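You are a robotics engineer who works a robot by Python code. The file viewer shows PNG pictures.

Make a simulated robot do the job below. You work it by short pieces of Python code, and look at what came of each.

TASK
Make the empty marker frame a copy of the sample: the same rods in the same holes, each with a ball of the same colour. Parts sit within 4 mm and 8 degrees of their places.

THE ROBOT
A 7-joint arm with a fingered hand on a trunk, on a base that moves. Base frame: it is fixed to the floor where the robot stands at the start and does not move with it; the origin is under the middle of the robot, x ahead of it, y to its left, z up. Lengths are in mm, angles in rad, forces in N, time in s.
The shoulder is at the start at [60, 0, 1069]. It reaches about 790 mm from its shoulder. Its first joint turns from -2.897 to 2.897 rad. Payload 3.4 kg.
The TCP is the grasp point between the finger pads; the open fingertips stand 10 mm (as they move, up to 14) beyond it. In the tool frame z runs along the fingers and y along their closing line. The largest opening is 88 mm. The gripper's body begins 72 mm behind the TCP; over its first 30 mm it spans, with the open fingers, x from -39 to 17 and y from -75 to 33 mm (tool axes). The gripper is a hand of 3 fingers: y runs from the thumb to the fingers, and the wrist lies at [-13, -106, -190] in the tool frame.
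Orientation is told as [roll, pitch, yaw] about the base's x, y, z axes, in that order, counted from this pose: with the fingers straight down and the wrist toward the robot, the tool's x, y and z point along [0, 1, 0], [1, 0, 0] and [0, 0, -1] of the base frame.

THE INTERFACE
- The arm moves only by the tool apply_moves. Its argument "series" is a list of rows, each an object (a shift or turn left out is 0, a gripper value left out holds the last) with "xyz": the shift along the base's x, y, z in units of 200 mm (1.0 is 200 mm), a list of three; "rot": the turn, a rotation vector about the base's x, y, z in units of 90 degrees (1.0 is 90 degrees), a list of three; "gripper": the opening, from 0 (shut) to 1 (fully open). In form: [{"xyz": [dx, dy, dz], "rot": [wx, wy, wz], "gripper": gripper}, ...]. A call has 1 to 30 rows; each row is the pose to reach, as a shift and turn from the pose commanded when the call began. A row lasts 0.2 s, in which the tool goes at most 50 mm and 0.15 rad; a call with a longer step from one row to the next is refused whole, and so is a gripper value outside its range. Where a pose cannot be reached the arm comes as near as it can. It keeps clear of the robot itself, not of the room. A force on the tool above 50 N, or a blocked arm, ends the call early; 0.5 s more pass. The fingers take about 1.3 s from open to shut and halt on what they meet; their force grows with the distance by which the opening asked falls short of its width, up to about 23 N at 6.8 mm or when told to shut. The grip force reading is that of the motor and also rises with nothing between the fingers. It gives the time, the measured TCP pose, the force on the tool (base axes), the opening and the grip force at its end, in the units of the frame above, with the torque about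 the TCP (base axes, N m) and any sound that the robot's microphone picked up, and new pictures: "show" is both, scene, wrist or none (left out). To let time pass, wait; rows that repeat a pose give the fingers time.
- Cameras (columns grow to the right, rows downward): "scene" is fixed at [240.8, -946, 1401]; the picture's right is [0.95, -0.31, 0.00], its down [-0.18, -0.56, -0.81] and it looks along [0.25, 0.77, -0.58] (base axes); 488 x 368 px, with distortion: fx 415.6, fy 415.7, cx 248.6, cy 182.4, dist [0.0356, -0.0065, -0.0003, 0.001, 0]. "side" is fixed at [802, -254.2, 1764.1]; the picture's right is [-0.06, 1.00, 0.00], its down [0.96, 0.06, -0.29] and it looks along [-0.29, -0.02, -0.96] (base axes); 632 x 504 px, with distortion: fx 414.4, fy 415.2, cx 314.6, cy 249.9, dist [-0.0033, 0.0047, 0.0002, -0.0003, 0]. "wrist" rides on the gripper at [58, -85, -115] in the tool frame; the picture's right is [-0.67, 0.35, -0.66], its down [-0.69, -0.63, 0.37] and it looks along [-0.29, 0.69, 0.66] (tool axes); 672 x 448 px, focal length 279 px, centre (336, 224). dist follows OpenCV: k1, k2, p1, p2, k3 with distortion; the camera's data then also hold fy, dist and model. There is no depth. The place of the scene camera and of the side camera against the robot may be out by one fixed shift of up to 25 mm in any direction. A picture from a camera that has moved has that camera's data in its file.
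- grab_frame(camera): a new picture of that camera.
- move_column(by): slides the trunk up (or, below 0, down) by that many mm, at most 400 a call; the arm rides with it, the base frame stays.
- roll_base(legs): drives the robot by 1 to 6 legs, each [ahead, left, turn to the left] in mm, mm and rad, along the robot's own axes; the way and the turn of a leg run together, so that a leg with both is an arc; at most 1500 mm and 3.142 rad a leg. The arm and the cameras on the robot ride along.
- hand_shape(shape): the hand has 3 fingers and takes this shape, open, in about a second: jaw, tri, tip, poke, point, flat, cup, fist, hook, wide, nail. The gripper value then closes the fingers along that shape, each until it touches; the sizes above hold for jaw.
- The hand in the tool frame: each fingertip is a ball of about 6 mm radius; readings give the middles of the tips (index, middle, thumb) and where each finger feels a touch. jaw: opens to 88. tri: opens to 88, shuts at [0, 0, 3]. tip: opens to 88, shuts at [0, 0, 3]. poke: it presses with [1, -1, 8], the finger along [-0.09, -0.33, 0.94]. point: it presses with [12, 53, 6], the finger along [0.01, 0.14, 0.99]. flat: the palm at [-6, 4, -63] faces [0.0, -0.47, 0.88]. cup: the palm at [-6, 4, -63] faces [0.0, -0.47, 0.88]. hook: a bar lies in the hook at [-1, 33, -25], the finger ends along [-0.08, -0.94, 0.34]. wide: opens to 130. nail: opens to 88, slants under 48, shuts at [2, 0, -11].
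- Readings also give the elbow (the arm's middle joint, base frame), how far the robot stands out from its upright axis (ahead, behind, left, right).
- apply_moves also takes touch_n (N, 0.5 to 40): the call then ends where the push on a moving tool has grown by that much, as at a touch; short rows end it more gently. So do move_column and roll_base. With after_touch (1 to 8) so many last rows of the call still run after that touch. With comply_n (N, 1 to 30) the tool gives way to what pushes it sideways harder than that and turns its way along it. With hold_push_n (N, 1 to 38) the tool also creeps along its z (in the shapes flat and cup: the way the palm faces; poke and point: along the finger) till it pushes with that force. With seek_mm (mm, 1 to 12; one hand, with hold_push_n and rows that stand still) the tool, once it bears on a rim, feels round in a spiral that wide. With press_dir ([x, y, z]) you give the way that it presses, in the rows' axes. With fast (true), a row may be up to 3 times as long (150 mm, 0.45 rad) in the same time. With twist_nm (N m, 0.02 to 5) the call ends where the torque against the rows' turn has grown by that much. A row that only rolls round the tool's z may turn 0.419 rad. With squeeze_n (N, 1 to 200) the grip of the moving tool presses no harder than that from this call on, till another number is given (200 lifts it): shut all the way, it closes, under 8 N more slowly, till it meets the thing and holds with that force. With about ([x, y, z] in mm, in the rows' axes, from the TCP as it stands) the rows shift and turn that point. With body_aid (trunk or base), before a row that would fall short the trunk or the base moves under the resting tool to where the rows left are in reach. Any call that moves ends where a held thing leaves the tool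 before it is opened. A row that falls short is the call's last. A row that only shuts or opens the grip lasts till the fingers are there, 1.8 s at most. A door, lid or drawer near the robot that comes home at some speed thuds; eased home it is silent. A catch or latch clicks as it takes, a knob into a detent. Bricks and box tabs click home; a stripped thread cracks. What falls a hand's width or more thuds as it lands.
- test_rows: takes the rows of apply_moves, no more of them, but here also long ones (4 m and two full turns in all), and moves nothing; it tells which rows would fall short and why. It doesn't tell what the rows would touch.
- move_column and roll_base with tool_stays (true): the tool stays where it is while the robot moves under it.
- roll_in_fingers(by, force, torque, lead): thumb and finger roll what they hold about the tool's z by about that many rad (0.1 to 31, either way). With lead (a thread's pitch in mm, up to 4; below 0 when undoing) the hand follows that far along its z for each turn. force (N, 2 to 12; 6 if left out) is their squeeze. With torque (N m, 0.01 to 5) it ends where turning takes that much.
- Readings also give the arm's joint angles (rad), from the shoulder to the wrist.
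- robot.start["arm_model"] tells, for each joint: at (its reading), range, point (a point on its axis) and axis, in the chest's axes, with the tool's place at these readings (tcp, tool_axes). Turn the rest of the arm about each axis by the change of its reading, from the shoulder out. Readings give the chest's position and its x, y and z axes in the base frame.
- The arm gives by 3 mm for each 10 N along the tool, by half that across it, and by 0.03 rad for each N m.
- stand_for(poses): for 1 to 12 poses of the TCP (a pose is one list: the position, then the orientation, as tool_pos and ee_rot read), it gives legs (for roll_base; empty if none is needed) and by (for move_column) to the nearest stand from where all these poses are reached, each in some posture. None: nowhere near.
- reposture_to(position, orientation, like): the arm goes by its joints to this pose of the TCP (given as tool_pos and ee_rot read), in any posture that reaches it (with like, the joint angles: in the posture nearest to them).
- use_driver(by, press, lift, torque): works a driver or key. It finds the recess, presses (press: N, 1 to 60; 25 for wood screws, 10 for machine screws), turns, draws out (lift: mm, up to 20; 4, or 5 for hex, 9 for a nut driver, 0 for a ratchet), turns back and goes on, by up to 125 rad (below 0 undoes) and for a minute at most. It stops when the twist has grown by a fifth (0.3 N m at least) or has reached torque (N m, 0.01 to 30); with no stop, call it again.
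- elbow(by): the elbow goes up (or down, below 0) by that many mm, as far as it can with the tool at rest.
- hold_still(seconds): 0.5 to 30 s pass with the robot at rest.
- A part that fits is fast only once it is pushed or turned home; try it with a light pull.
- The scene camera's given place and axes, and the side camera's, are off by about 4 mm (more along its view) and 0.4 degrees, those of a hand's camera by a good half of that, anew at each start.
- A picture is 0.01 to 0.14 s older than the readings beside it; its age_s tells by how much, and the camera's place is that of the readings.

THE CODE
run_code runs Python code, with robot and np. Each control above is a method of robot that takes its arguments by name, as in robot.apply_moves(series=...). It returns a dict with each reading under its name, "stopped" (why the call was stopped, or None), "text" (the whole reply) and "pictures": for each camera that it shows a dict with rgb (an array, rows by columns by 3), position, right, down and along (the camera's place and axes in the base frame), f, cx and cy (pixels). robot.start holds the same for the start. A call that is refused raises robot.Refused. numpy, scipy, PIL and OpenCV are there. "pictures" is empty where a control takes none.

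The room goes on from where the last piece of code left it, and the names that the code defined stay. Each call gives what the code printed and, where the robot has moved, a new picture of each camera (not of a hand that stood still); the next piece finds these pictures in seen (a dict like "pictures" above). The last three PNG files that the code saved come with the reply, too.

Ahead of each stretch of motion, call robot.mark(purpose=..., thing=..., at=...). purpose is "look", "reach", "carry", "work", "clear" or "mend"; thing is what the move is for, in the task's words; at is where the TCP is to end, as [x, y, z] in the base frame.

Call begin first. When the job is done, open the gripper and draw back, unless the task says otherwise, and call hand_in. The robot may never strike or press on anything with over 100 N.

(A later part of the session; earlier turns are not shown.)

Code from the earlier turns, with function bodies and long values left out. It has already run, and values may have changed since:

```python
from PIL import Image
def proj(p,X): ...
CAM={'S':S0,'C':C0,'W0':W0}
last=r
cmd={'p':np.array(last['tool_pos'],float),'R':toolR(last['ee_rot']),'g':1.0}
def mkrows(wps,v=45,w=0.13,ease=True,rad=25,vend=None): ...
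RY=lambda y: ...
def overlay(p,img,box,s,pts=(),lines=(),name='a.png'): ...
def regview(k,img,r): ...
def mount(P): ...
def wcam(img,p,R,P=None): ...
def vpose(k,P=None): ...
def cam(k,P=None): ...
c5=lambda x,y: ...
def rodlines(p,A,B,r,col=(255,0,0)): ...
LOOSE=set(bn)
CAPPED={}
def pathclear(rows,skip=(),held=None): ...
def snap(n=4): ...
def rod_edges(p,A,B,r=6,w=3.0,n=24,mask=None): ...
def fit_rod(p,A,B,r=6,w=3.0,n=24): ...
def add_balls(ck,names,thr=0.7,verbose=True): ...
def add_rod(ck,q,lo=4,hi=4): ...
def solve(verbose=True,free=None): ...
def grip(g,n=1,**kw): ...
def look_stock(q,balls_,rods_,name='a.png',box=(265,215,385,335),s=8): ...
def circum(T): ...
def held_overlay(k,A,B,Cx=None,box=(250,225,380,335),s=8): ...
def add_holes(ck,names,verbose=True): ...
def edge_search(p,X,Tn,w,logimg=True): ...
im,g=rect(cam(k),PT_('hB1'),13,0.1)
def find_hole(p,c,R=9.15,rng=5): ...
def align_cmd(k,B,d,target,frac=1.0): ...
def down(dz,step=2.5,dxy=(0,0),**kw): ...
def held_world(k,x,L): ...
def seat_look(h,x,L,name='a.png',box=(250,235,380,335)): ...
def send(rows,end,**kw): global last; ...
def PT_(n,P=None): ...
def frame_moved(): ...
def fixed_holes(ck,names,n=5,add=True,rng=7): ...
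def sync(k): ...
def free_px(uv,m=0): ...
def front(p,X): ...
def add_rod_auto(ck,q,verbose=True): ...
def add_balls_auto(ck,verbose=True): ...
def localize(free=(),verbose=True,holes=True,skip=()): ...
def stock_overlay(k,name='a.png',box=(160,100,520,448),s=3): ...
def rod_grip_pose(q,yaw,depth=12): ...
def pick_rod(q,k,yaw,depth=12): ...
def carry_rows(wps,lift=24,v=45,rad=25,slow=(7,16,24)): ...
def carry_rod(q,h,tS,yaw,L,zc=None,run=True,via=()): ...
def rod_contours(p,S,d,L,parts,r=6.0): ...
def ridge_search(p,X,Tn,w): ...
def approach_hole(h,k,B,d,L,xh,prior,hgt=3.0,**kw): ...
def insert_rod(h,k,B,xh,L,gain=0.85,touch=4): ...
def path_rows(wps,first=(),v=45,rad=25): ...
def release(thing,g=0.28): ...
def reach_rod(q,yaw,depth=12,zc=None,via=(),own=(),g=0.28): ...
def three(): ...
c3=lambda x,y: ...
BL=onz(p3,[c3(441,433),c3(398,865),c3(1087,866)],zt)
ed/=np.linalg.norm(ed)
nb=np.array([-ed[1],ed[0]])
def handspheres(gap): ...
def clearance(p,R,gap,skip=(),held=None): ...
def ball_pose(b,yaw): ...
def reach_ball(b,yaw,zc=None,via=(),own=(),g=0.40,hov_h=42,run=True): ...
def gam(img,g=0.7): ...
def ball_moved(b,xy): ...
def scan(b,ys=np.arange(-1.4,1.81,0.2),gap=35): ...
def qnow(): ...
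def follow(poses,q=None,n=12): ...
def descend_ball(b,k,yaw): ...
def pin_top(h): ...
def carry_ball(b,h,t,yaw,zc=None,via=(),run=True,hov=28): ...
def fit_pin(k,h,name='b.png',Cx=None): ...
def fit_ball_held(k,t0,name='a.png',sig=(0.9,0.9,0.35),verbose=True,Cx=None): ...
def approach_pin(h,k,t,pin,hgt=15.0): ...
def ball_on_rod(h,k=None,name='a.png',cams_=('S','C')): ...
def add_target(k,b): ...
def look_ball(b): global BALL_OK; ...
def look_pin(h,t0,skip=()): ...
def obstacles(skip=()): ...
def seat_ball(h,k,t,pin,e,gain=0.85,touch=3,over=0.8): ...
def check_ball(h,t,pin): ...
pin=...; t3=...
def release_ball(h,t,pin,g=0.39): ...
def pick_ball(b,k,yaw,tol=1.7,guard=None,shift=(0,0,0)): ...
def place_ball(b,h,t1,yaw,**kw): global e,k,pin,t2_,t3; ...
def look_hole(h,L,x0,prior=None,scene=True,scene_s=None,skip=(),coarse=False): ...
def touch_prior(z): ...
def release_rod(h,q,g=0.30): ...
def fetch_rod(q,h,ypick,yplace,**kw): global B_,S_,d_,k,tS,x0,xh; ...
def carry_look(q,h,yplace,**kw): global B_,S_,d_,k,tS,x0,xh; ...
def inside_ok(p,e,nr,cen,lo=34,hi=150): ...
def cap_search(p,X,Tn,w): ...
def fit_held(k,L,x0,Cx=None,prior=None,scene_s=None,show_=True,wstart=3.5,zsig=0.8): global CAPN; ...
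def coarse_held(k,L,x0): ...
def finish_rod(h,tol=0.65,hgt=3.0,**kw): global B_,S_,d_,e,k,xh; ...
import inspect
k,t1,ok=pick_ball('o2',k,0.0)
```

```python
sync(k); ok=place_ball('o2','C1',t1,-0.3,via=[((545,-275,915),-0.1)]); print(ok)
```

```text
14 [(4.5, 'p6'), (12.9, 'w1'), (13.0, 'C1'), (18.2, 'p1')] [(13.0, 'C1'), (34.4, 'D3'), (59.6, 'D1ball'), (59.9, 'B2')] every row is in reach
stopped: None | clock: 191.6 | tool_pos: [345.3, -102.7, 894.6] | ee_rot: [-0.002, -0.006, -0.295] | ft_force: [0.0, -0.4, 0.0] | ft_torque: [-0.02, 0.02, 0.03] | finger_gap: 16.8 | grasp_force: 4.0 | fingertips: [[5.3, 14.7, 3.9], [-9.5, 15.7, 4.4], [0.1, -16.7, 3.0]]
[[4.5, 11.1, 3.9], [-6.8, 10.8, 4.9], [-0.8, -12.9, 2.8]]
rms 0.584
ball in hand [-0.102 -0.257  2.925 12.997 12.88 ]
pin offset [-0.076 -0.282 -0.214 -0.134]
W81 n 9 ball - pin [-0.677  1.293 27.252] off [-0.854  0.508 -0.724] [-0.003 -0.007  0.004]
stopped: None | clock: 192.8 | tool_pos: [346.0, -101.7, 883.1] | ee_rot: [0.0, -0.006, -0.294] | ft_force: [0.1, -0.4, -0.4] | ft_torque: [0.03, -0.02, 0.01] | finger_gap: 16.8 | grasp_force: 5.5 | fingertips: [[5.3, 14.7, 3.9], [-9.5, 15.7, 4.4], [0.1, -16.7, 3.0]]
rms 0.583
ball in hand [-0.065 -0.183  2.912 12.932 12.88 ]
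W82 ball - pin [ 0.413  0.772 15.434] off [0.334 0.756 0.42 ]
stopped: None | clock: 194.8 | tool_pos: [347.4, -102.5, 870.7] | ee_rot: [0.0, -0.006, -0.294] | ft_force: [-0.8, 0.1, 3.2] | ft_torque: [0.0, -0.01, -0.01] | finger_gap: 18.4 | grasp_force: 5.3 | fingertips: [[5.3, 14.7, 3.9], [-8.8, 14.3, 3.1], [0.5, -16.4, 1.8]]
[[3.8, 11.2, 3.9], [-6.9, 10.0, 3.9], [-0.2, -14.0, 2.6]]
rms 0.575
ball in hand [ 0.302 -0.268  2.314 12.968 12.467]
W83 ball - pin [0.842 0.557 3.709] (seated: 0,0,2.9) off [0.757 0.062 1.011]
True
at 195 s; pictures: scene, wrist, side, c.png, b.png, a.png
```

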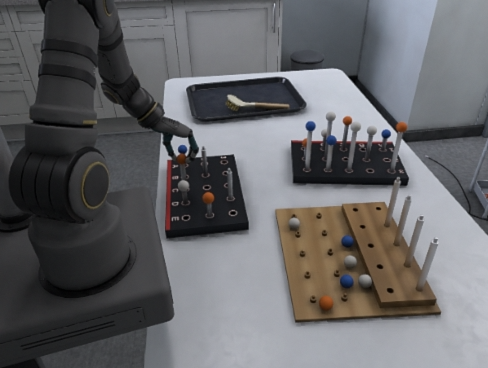

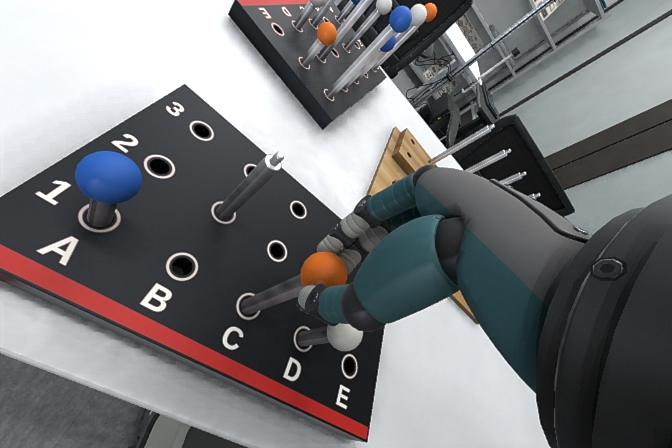

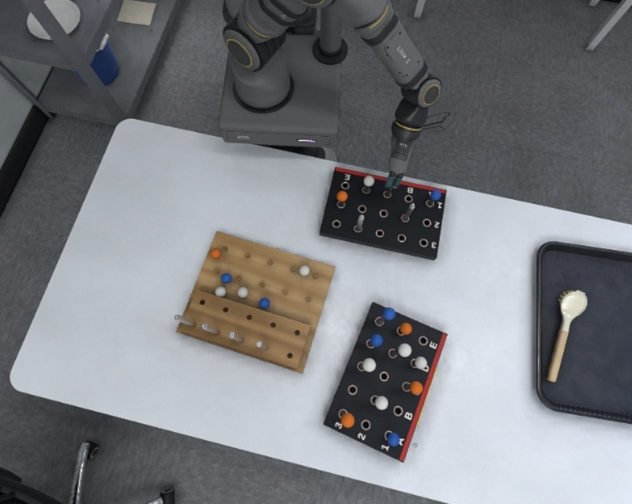

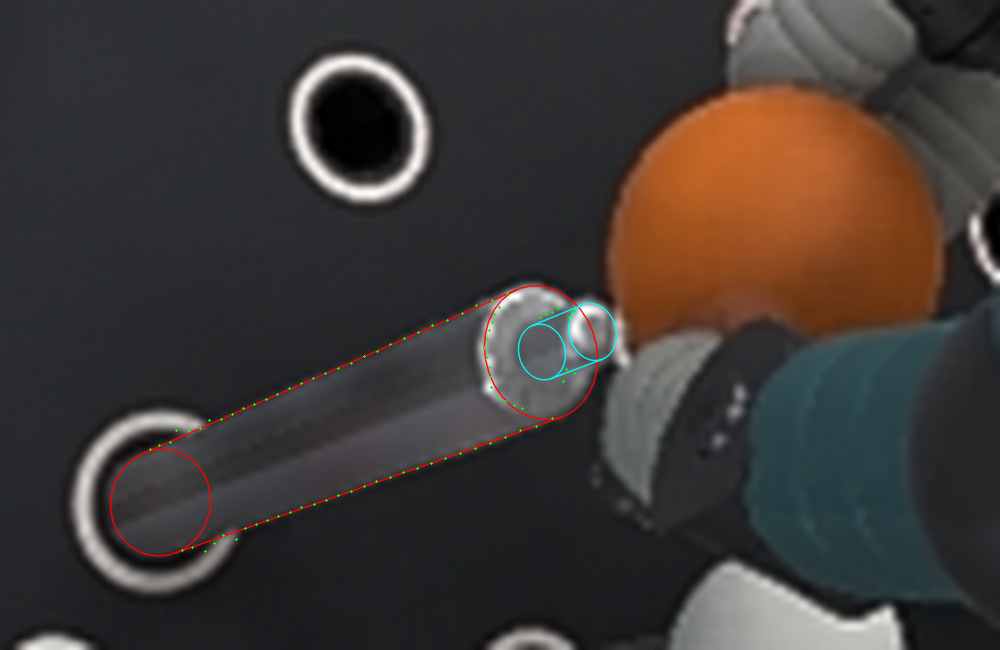

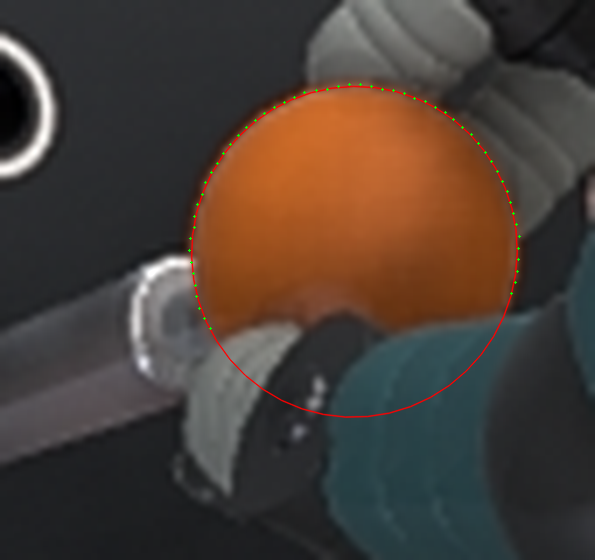

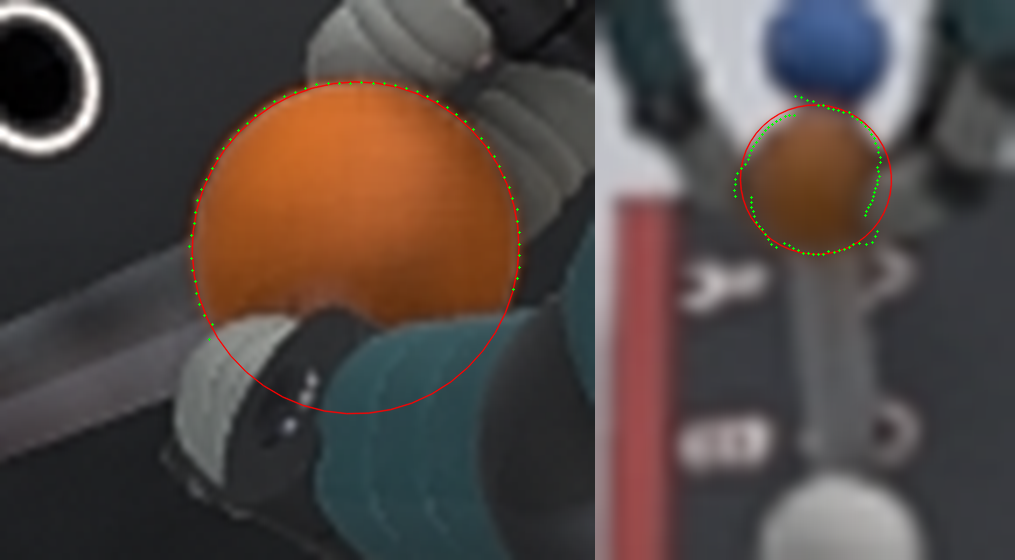

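```python
CAPPED['C1']='o2'; k=release_ball('C1',t3,pin)
scan('w1',np.arange(-0.8,0.61,0.1))
for yaw in (-0.4,-0.3,-0.2):
    pg,Rg=ball_pose('w1',yaw); print(yaw)
    follow([(np.r_[cmd['p'][:2],925],cmd['R']),(np.array([490,-240,915.]),Rg),(pg+[0,0,102],Rg),(pg+[0,0,42],Rg),(pg,Rg)])
```

```text
stopped: None | clock: 196.0 | tool_pos: [347.1, -103.7, 868.8] | ee_rot: [0.0, -0.006, -0.295] | ft_force: [-0.3, 0.6, 0.1] | ft_torque: [-0.04, -0.02, -0.06] | finger_gap: 34.3 | grasp_force: 0.1 | fingertips: [[5.0, 23.7, 2.7], [-9.3, 22.9, 2.7], [0.8, -24.6, 2.4]]
rms 0.583
ball in hand [-0.172 -0.915  1.302 12.98  12.88 ]
ball over hole [-0.003 -0.232 51.484]
w1 -0.80:4p1 -0.70:6p1 -0.60:8p1 -0.50:10p1 -0.40:12p1 -0.30:15p1 -0.20:17p1 -0.10:16p0 -0.00:14p0 0.10:11p0 0.20:9p0 0.30:7p0 0.40:5p0 0.50:3p0 0.60:1p0
-0.4
[ 347. -103.  925.] [-0.98  0.33  0.34  2.03 -0.92  1.06  2.18] err 0.0 min|q6| 0.98
[ 490. -240.  915.] [-0.64  0.25  0.09  2.16 -1.04  0.71  1.94] err 0.0 min|q6| 0.71
[ 560. -306.  876.] [-0.49  0.42 -0.04  2.08 -1.21  0.49  1.91] err 0.0 min|q6| 0.49
[ 560. -306.  816.] [-0.57  0.61 -0.13  2.05 -1.47  0.41  2.25] err 0.0 min|q6| 0.41
[ 560. -306.  774.] [-0.6   0.75 -0.16  2.   -1.66  0.39  2.49] err 0.0 min|q6| 0.39
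-0.3
[ 347. -103.  925.] [-0.98  0.33  0.34  2.03 -0.92  1.06  2.18] err 0.0 min|q6| 0.98
[ 490. -240.  915.] [-0.63  0.22  0.09  2.2  -1.09  0.64  1.89] err 0.0 min|q6| 0.64
[ 560. -306.  876.] [-0.48  0.4  -0.06  2.11 -1.28  0.41  1.89] err 0.0 min|q6| 0.41
[ 560. -306.  816.] [-0.56  0.6  -0.14  2.08 -1.63  0.35  2.31] err 0.0 min|q6| 0.35
[ 560. -306.  774.] [-0.54  0.74 -0.12  2.03 -1.87  0.37  2.58] err 0.0 min|q6| 0.35
-0.2
[ 347. -103.  925.] [-0.98  0.33  0.34  2.03 -0.92  1.06  2.18] err 0.0 min|q6| 0.98
[ 490. -240.  915.] [-0.61  0.2   0.08  2.23 -1.13  0.56  1.83] err 0.0 min|q6| 0.56
[ 560. -306.  876.] [-0.48  0.39 -0.08  2.13 -1.36  0.33  1.87] err 0.0 min|q6| 0.33
[ 560. -306.  816.] [-0.5   0.58 -0.11  2.1  -1.83  0.32  2.39] err 0.0 min|q6| 0.3
[ 560. -306.  774.] [-0.43  0.72 -0.03  2.06 -2.07  0.38  2.63] err 0.0 min|q6| 0.32
at 196 s; pictures: scene, wrist, side, a.png
```

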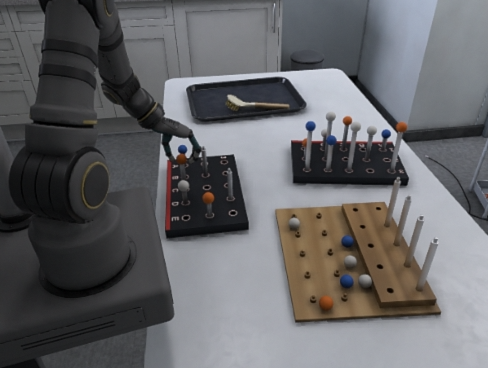

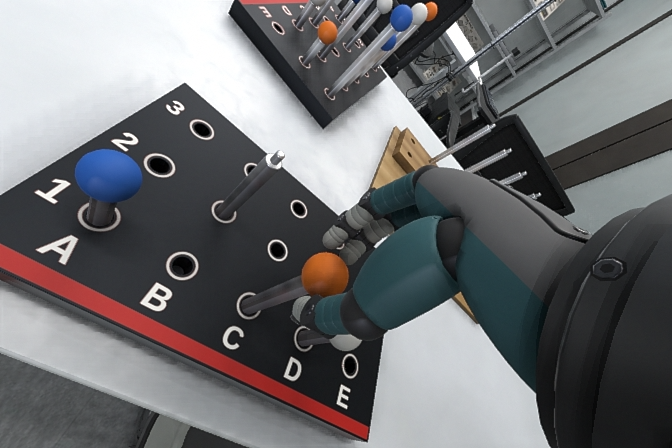

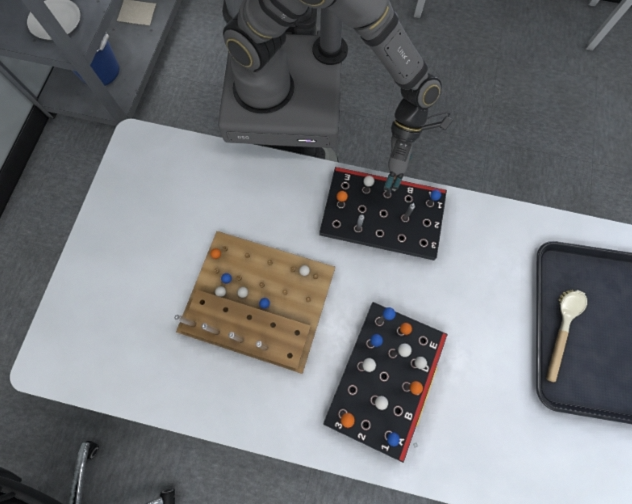

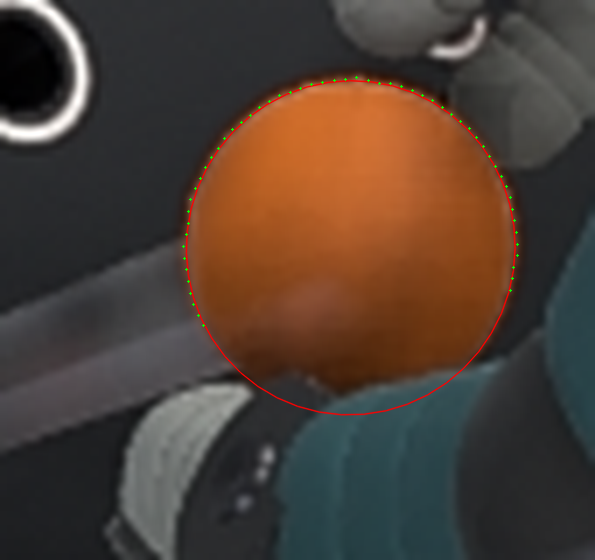

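```python
k=reach_ball('w1',-0.25,own=['C1','C1ball'],zc=927,via=[((490,-240,918),-0.27)]); print(last['joint angles'])
```

```text
11 [(29.4, 'w1'), (43.0, 'p1'), (44.8, 'p0'), (46.3, 'D3')] every row is in reach
stopped: None | clock: 198.9 | tool_pos: [559.1, -306.0, 816.2] | ee_rot: [-0.002, 0.002, -0.255] | ft_force: [-0.3, 0.0, 0.4] | ft_torque: [0.0, -0.01, 0.0] | finger_gap: 34.9 | grasp_force: 0.1 | fingertips: [[5.0, 23.7, 2.7], [-9.3, 22.9, 2.7], [0.8, -24.6, 2.4]]
o3 [-0.3  0.1] | b3 [-0.1  0.2] | f2 [-0.3 -0.3  0.1] [24, 24] True | f3 [-0.2 -0.1  0.2] [24, 24] True | rms 0.374
W85 off [ 0.16 -0.24  0.54] [-0.001  0.002 -0.006] d [ 0.175 -0.319  0.028]
target [ 0.154 -0.133] 12.93 0.79
rms 0.374
ball in tool [-0.236  0.345 45.092] True
[-0.555, 0.593, -0.148, 2.086, -1.703, 0.325, 2.334]
at 199 s; pictures: scene, wrist, side, b.png
```

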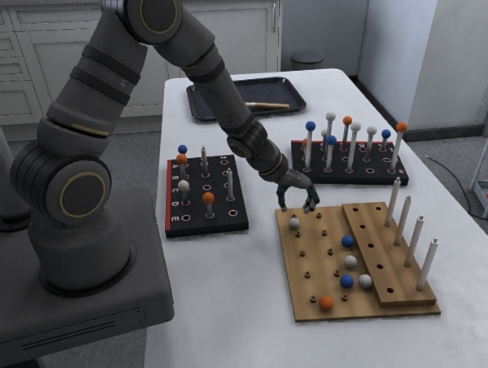

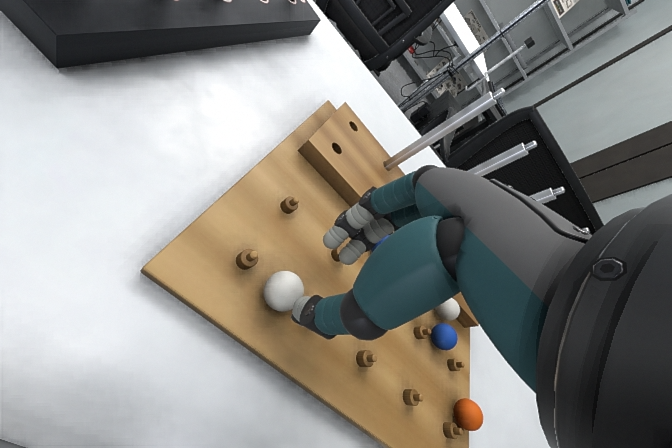

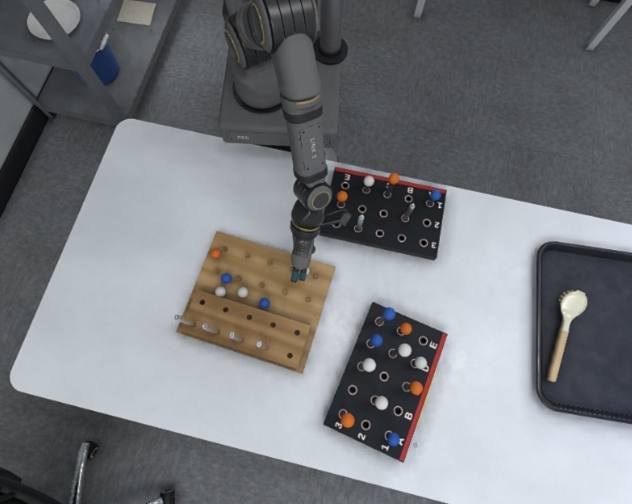

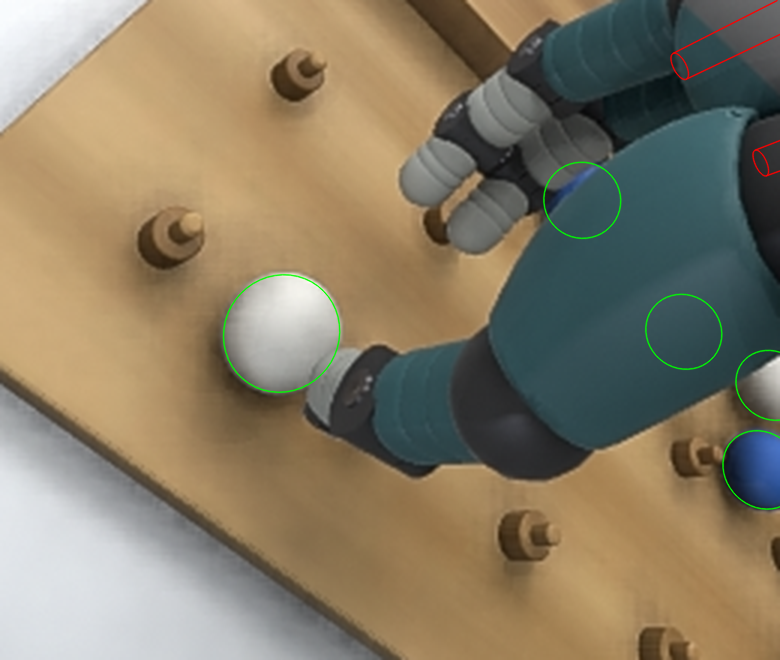

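```python
k,t1,ok=pick_ball('w1',k,-0.25); print(t1,ok)
if ok:
    sync(k); ok=place_ball('w1','B2',t1,-0.3,via=[((525,-240,915),-0.27)]); print(ok)
```

```text
stopped: None | clock: 200.2 | tool_pos: [561.6, -305.7, 773.1] | ee_rot: [-0.001, -0.001, -0.243] | ft_force: [0.4, 0.3, 0.1] | ft_torque: [-0.05, 0.01, 0.0] | finger_gap: 34.9 | grasp_force: 0.0 | fingertips: [[5.0, 23.7, 2.7], [-9.3, 22.9, 2.7], [0.8, -24.6, 2.4]]
rms 0.669
W86 off [ 0.14 -0.22 -0.11] [-0.002  0.001  0.004] d [-0.388 -0.305  0.519]
ball in hand [-0.534  0.338  2.471 12.79  12.88 ]
ball in tool [-0.534  0.338  2.471]
stopped: None | clock: 201.7 | tool_pos: [561.7, -305.8, 773.2] | ee_rot: [-0.001, -0.001, -0.243] | ft_force: [0.6, 0.4, 1.2] | ft_torque: [0.0, 0.0, 0.02] | finger_gap: 20.8 | grasp_force: 4.7 | fingertips: [[4.9, 17.6, 3.6], [-9.8, 15.2, 3.2], [0.0, -16.7, 2.7]]
[[3.9, 12.6, 4.4], [-7.0, 12.4, 3.2], [-0.2, -11.1, 3.0]]
rms 0.669
W87 off [ 0.27 -0.39 -0.07] [-0.002  0.001  0.004] d [-0.362 -0.376  0.455]
ball in hand [-0.543  2.03   2.42  12.833 12.88 ]
[-0.543  2.03   2.42 ] True
13 [(10.6, 'p1'), (12.3, 'p0'), (13.0, 'B2'), (29.8, 'p6')] [(13.0, 'B2'), (41.0, 'D3'), (54.0, 'C1ball'), (63.4, 'C1')] every row is in reach
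stopped: None | clock: 204.9 | tool_pos: [407.7, -54.8, 896.4] | ee_rot: [0.002, 0.0, -0.301] | ft_force: [0.6, 0.5, 0.5] | ft_torque: [0.01, 0.01, 0.05] | finger_gap: 19.9 | grasp_force: 5.4 | fingertips: [[4.9, 17.6, 3.6], [-9.8, 15.2, 3.2], [-0.7, -16.1, 1.8]]
[[4.0, 13.0, 3.6], [-8.6, 12.5, 4.5], [-0.4, -11.4, 3.7]]
rms 0.561
ball in hand [-0.712  1.45   2.451 12.939 12.88 ]
pin offset [ 0.346 -0.212  0.047 -0.015]
W88 n 12 ball - pin [-1.242  1.757 28.446] off [-0.264  1.509  0.478] [ 0.003 -0.002 -0.001]
stopped: None | clock: 206.0 | tool_pos: [408.7, -56.0, 882.5] | ee_rot: [0.004, 0.0, -0.301] | ft_force: [-0.6, 0.3, -0.2] | ft_torque: [0.01, 0.02, -0.02] | finger_gap: 19.8 | grasp_force: 4.8 | fingertips: [[4.9, 17.6, 3.6], [-9.8, 15.2, 3.2], [-0.4, -16.1, 2.8]]
rms 0.546
ball in hand [-0.603  1.487  2.442 12.967 12.88 ]
W89 ball - pin [ 0.091 -0.092 14.961] off [ 0.022 -0.188 -0.047]
stopped: stopped in row 8: the force on the tool changed by as much as was asked; the commanded pose now lies on the row's line, as far along as the tool got | clock: 208.5 | tool_pos: [409.2, -57.6, 870.8] | ee_rot: [0.004, 0.0, -0.301] | ft_force: [0.3, -0.4, 0.9] | ft_torque: [0.01, 0.02, -0.01] | finger_gap: 19.8 | grasp_force: 4.8 | fingertips: [[4.9, 17.6, 3.6], [-9.8, 15.2, 3.2], [-0.4, -16.1, 2.8]]
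[[4.9, 12.9, 3.8], [-7.7, 11.7, 3.4], [-0.5, -11.2, 2.9]]
rms 0.592
ball in hand [-0.658  1.68   2.482 13.002 12.661]
W90 ball - pin [ 0.334 -1.152  3.289] (seated: 0,0,2.9) off [ 0.153 -1.028  0.025]
True
at 208 s; pictures: scene, wrist, side, c.png, b.png, a.png
```

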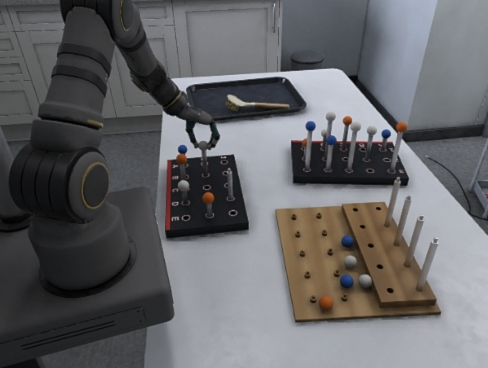

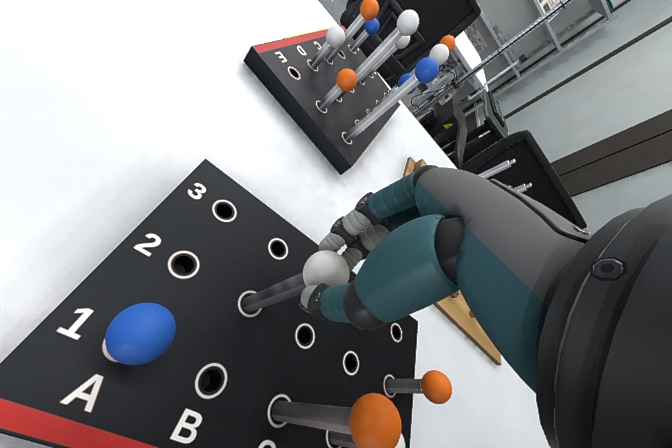

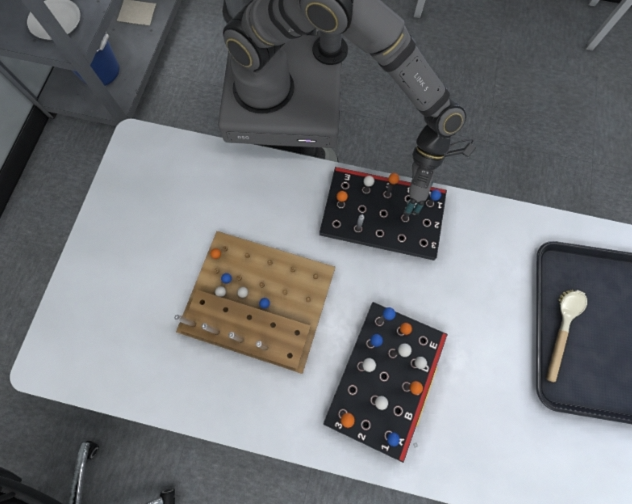

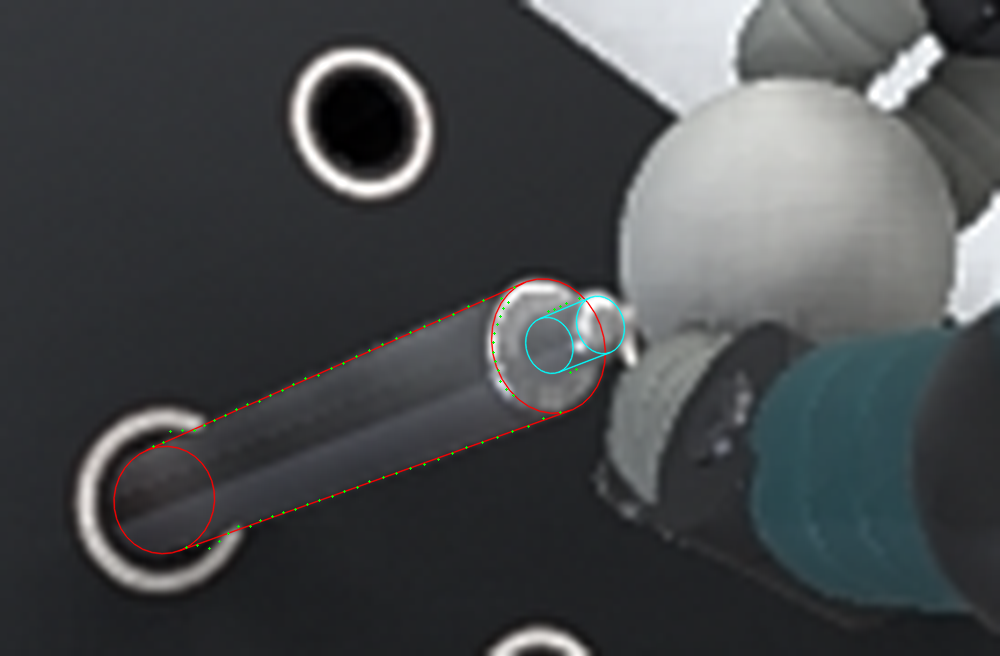

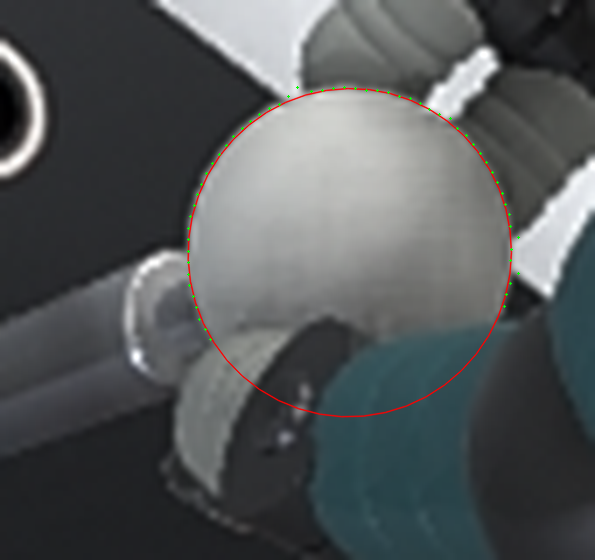

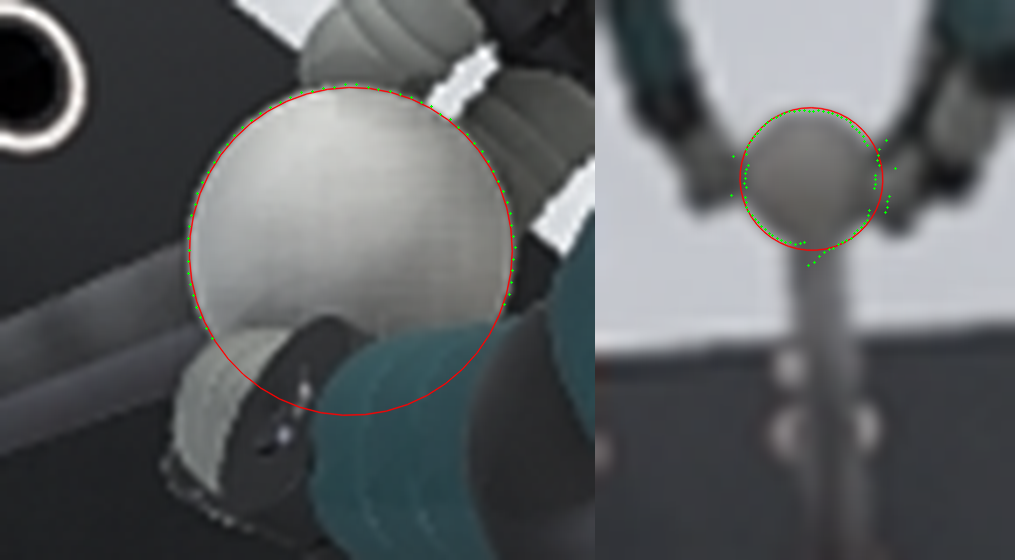

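```python
CAPPED['B2']='w1'; k=release_ball('B2',t3,pin)
for b in ('b2','w3','w4'):
    scan(b,np.arange(1.1,1.81,0.05),33); scan(b,np.arange(-2.0,-1.3,0.05),33)
for yaw in (1.5,):
    pg,Rg=ball_pose('b2',yaw); print(yaw,clearance(pg,Rg,33,['b2'])[:4])
    follow([(np.r_[cmd['p'][:2],927],cmd['R']),(np.array([520,-210,920.]),RY(0.5)),(pg+[0,0,102],Rg),(pg+[0,0,42],Rg),(pg,Rg)])
```

```text
stopped: None | clock: 209.8 | tool_pos: [409.2, -57.6, 870.6] | ee_rot: [0.004, 0.0, -0.301] | ft_force: [-0.2, 0.4, -0.1] | ft_torque: [0.03, 0.01, 0.0] | finger_gap: 31.4 | grasp_force: 0.0 | fingertips: [[5.9, 23.2, 2.6], [-10.2, 23.7, 3.3], [-0.6, -23.1, 2.8]]
rms 0.556
ball in hand [ 0.344  1.016  1.876 12.977 12.88 ]
ball over hole [ 0.392 -0.214 51.645]
b2 1.10:-4bl 1.15:-3bl 1.20:-1bl 1.25:0bl 1.30:2bl 1.35:4bl 1.40:5bl 1.45:7bl 1.50:8bl 1.55:6bl 1.60:5bl 1.65:4bl 1.70:2bl 1.75:1bl 1.80:0bl
b2 -2.00:6bl -1.95:8bl -1.90:7w3 -1.85:6w3 -1.80:6w3 -1.75:5bl -1.70:3bl -1.65:2bl -1.60:0bl -1.55:-1bl -1.50:-2bl -1.45:-4bl -1.40:-5bl -1.35:-6bl
w3 1.10:4bl 1.15:6bl 1.20:8bl 1.25:7b2 1.30:6b2 1.35:6b2 1.40:6b2 1.45:6b2 1.50:6b2 1.55:6b2 1.60:6b2 1.65:7b2 1.70:8b2 1.75:9w4 1.80:9bl
w3 -2.00:1b3 -1.95:1b3 -1.90:1b3 -1.85:1b3 -1.80:2b3 -1.75:2b3 -1.70:3b3 -1.65:4w4 -1.60:5w4 -1.55:5w4 -1.50:4w4 -1.45:2w4 -1.40:2w4 -1.35:1w4
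w4 1.10:-7bl 1.15:-7bl 1.20:-7bl 1.25:-5bl 1.30:-4bl 1.35:-2bl 1.40:-0bl 1.45:1bl 1.50:2bl 1.55:1bl 1.60:-1bl 1.65:-2bl 1.70:-3bl 1.75:-4bl 1.80:-5bl
w4 -2.00:-14f3 -1.95:-12f3 -1.90:-8f3 -1.85:-4f3 -1.80:1bl -1.75:-1bl -1.70:-2bl -1.65:-4bl -1.60:-5bl -1.55:-6bl -1.50:-7bl -1.45:-7bl -1.40:-7bl -1.35:-7bl
1.5 [(7.6, 'block'), (15.3, 'w3'), (21.9, 'p6'), (30.9, 'f4')]
[409. -57. 927.] [-0.98  0.52  0.24  1.72 -0.91  1.07  2.02] err 0.0 min|q6| 0.99
[ 520. -210.  920.] [-0.06  0.27  0.46  2.15 -0.83  0.14  0.77] err 0.002 min|q6| 0.14
[ 646. -398.  876.] [ 0.77  1.42  1.35  1.17 -0.71  1.19 -1.3 ] err 0.0 min|q6| 0.14
[ 646. -398.  816.] [ 0.74  1.52  1.29  1.14 -0.75  1.12 -1.36] err 0.0 min|q6| 1.12
[ 646. -398.  774.] [ 0.71  1.6   1.25  1.08 -0.77  1.08 -1.41] err 0.0 min|q6| 1.08
at 210 s; pictures: scene, wrist, side, a.png
```

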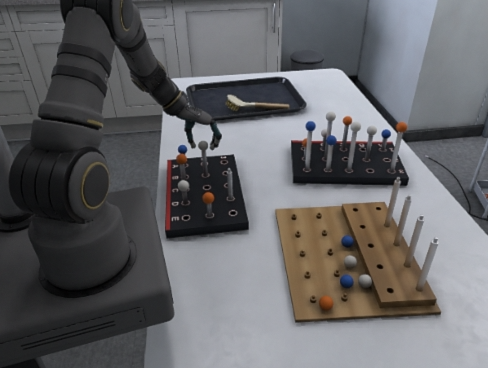

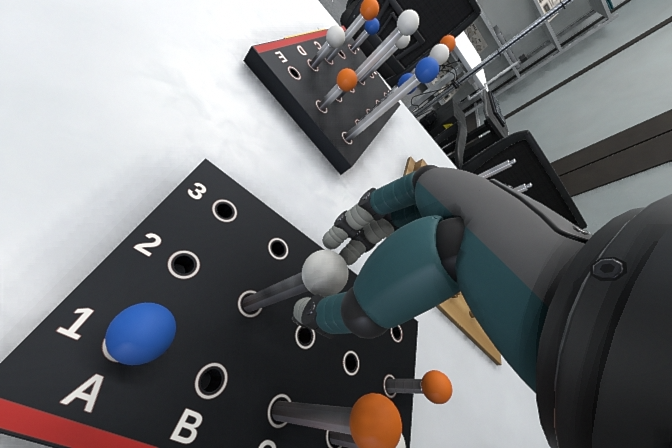

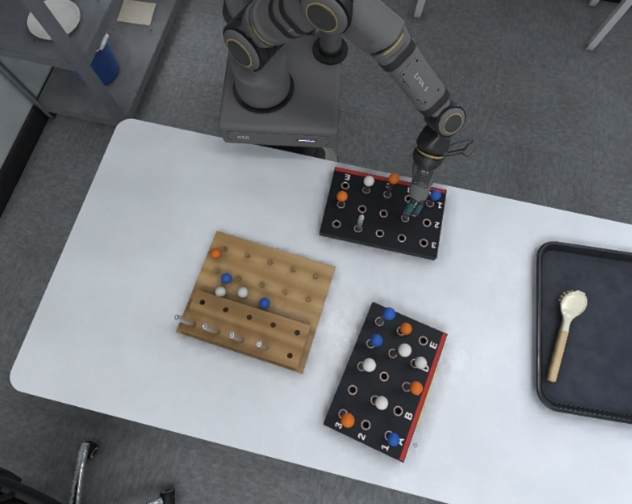

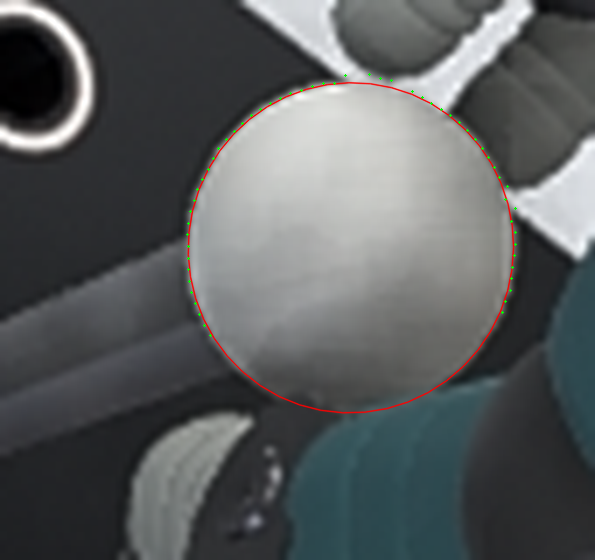

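```python
pg,Rg=ball_pose('b2',1.5)
for via in [[(np.array([520,-210,920.]),RY(0.5))],[(np.array([560,-270,920.]),RY(0.2))],[(np.array([500,-190,925.]),RY(0.9))]]:
    print('via'); q=follow([(np.r_[cmd['p'][:2],927],cmd['R'])]+via+[(pg+[0,0,102],Rg),(pg+[0,0,42],Rg),(pg,Rg)],n=25)
print(robot.test_rows(series=mkrows([(np.r_[cmd['p'][:2],927],None,None),(np.array([520,-210,920.]),RY(0.5),None),(pg+[0,0,102],Rg,0.375),(pg,None,None)])[0])['text'])
print({a:b for a,b in last.items() if a not in('pictures','text')})
```

```text
via
[409. -57. 927.] [-0.98  0.52  0.24  1.72 -0.91  1.07  2.02] err 0.0 min|q6| 0.98
[ 520. -210.  920.] [-0.07  0.27  0.45  2.15 -0.81  0.14  0.74] err 0.001 min|q6| 0.14
[ 646. -398.  876.] [ 0.76  1.41  1.34  1.17 -0.71  1.19 -1.3 ] err 0.0 min|q6| 0.13
[ 646. -398.  816.] [ 0.74  1.52  1.28  1.14 -0.75  1.12 -1.36] err 0.0 min|q6| 1.12
[ 646. -398.  774.] [ 0.71  1.6   1.25  1.08 -0.77  1.08 -1.42] err 0.0 min|q6| 1.08
via
[409. -57. 927.] [-0.98  0.52  0.24  1.72 -0.91  1.07  2.02] err 0.0 min|q6| 0.98
[ 560. -270.  920.] [-0.22  0.28  0.17  2.11 -0.91  0.19  1.02] err 0.001 min|q6| 0.19
[ 646. -398.  876.] [ 0.76  1.41  1.33  1.17 -0.7   1.19 -1.3 ] err 0.0 min|q6| 0.14
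[ 646. -398.  816.] [ 0.74  1.52  1.28  1.14 -0.74  1.11 -1.37] err 0.0 min|q6| 1.11
[ 646. -398.  774.] [ 0.71  1.6   1.24  1.08 -0.76  1.08 -1.42] err 0.0 min|q6| 1.08
via
[409. -57. 927.] [-0.98  0.52  0.24  1.72 -0.91  1.07  2.02] err 0.0 min|q6| 0.98
[ 500. -190.  925.] [ 0.55  0.5   1.12  2.13 -0.67  0.23  0.1 ] err 0.0 min|q6| 0.14
[ 646. -398.  876.] [ 0.76  1.4   1.33  1.17 -0.69  1.18 -1.31] err 0.0 min|q6| 0.25
[ 646. -398.  816.] [ 0.74  1.51  1.27  1.14 -0.73  1.11 -1.37] err 0.0 min|q6| 1.11
[ 646. -398.  774.] [ 0.71  1.59  1.23  1.08 -0.75  1.07 -1.42] err 0.0 min|q6| 1.07
every row is in reach
fingertips at the last pose, as now bent (base frame): [[641.0, -374.0, 770.0], [657.0, -375.0, 770.0], [645.0, -422.0, 770.0]]
{'stopped': None, 'clock': 209.8, 'tool_pos': [409.2, -57.6, 870.6], 'ee_rot': [0.004, 0.0, -0.301], 'ft_force': [-0.2, 0.4, -0.1], 'mean force': [0.03, -0.27, 0.24], 'ft_torque': [0.03, 0.01, 0.0], 'finger_gap': 31.4, 'grasp_force': 0.0, 'shape': 'jaw', 'fingertips': [[5.9, 23.2, 2.6], [-10.2, 23.7, 3.3], [-0.6, -23.1, 2.8]], 'joint angles': [-1.005, 0.648, 0.208, 1.731, -0.99, 0.977, 2.14], 'elbow': [234.6, -274.7, 1256.5], "joints allow a turn about the tool's z of": [1.745, -6.109], 'trunk travel left (down, up)': [-543.0, 47.0], 'robot x, y, heading': [82.9, -432.3, 0.001], 'stands out': [378.0, 248.0, 480.0, 266.0], 'chest position': [80.6, -430.3, 1070.2], 'chest axes': [[1.0, 0.0012, 0.0005], [-0.0012, 1.0, -0.0013], [-0.0005, 0.0013, 1.0]]}
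at 210 s; pictures: scene, wrist, side
```

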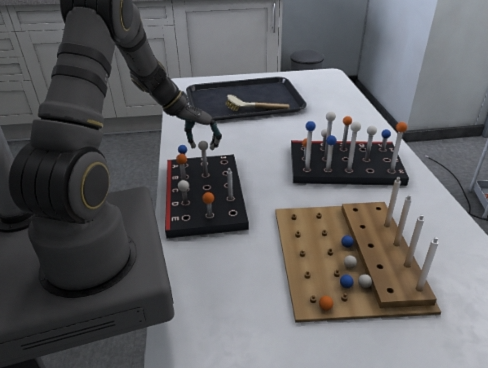

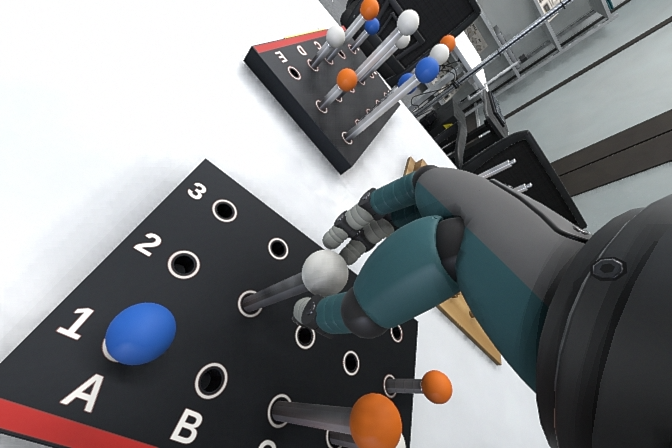

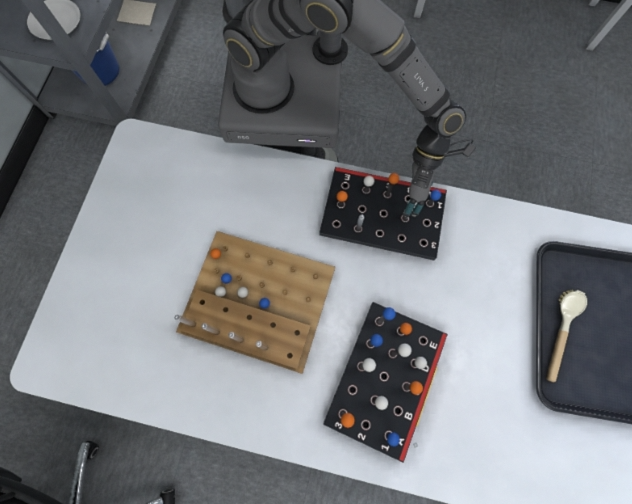

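```python
k=reach_ball('b2',1.5,own=['B2','B2ball'],zc=929,via=[((520,-215,925),0.55)],g=0.375); print(last['joint angles'],last['elbow'])
```

```text
18 [(28.9, 'b2'), (32.3, 'block'), (37.3, 'w3'), (42.6, 'f3')] every row is in reach
stopped: None | clock: 214.7 | tool_pos: [646.0, -396.7, 815.7] | ee_rot: [0.0, 0.003, 1.504] | ft_force: [-0.6, -0.7, -0.5] | ft_torque: [-0.03, 0.0, -0.02] | finger_gap: 32.1 | grasp_force: 0.0 | fingertips: [[5.2, 23.1, 3.0], [-10.0, 21.8, 3.2], [-0.4, -23.3, 2.7]]
w3 [-0.1 -3.2] | sE2 [-0.6 -0.9] | sD3 [-0.7 -0.8] | sD2 [-0.6 -0.8] | sC3 [-0.8 -1.1] | sC1 [-0.5 -0.7] | f2 [-2.2 -2.6 -0.2] [15, 24] True | f3 [-2.4 -2.5  0.1] [1, 18] False | rms 0.372
W92 off [ 0.83 -0.14  0.11] [-0.005  0.     0.003] d [ 0.852 -1.188  0.235]
target [-0.013 -0.029] 12.91 0.88
rms 0.372
ball in tool [ 0.347  0.687 44.704] True
[0.712, 1.45, 1.18, 1.133, -0.62, 1.082, -1.412] [360.6, -575.1, 1085.7]
at 215 s; pictures: scene, wrist, side, b.png
```

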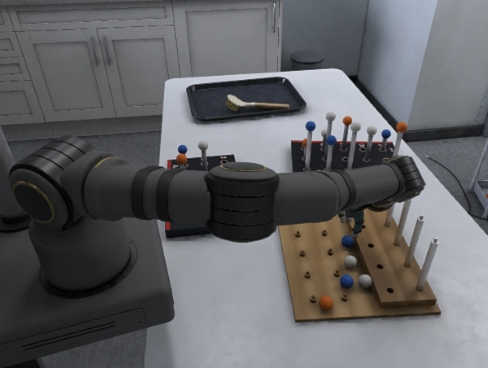

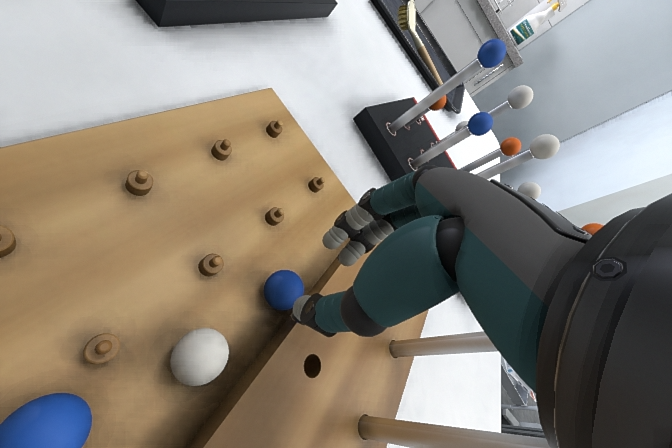

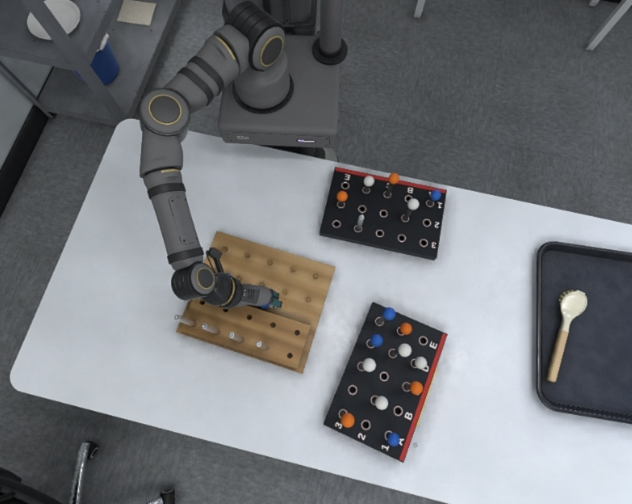

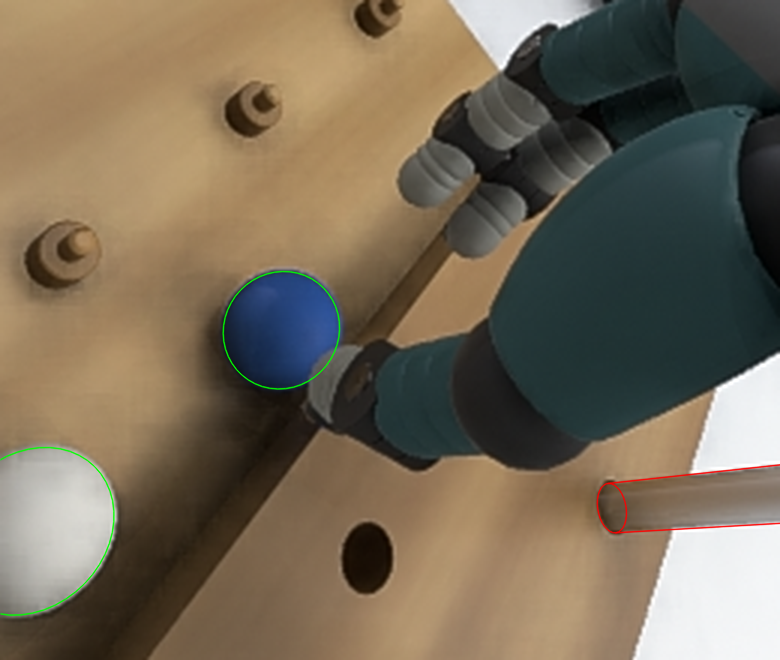

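```python
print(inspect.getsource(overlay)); print(BL,nb,ed)
pw=cam(k)
e0=np.r_[BL[1][:2],777.4]; e1=np.r_[BL[1][:2]+ed*289,777.4]
T=np.linspace(e0,e1,60); Bm=T.copy(); Bm[:,2]=758.5
im=Image.fromarray(CAM[k]['rgb']).crop((150,170,420,448)).resize((270*4,278*4),Image.BICUBIC)
from PIL import ImageDraw
d=ImageDraw.Draw(im)
for P_,c in ((T,(255,0,0)),(Bm,(0,255,255))):
    ok_=(P_-pw['position'])@pw['along']>30 if 'position' in pw else np.ones(len(P_),bool)
    uv=proj(pw,P_)
    for (u,v),o in zip(uv,ok_):
        if o: x=(u-150+0.5)*4; y=(v-170+0.5)*4; d.ellipse((x-2,y-2,x+2,y+2),fill=c)
im.save('a.png')
for b in LOOSE: print(b,(PT_(b)[:2]-BL[1][:2])@nb)
```

```text
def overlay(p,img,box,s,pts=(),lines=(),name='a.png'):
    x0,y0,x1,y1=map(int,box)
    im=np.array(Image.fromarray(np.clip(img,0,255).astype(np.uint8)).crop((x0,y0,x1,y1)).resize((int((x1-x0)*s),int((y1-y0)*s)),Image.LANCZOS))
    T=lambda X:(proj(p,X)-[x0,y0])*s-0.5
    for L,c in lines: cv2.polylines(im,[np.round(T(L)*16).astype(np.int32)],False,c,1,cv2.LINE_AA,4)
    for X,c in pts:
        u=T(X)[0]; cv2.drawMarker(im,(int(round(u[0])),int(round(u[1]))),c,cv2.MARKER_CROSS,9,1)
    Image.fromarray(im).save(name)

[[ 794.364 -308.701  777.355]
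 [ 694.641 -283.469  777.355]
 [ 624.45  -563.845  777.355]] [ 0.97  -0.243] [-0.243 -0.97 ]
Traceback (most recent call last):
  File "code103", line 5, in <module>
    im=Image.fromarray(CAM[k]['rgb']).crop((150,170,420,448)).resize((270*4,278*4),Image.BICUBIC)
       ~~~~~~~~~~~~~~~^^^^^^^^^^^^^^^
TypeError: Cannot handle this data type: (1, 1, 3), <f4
at 215 s; pictures: none, as the robot has not moved
```

```python
T=np.linspace(e0,e0+(e1-e0)*0.8,24); Bm=T.copy(); Bm[:,2]=758.5
overlay(pw,CAM[k]['rgb'],(150,170,420,448),4,[(x,(255,0,0)) for x in T]+[(x,(0,255,255)) for x in Bm],[],'a.png')
for b in LOOSE: print(b,PT_(b),(PT_(b)[:2]-BL[1][:2])@nb)
```

```text
w3 [ 623.213 -452.542  771.427] -28.23110155347587
o3 [ 529.018 -530.849  771.427] -100.5885650613584
b2 [ 646.444 -397.417  771.427] -19.082267307953824
w4 [ 624.921 -507.097  771.427] -13.325339468260802
b3 [ 590.821 -496.54   771.427] -48.96828723868323
at 215 s; pictures: a.png
```

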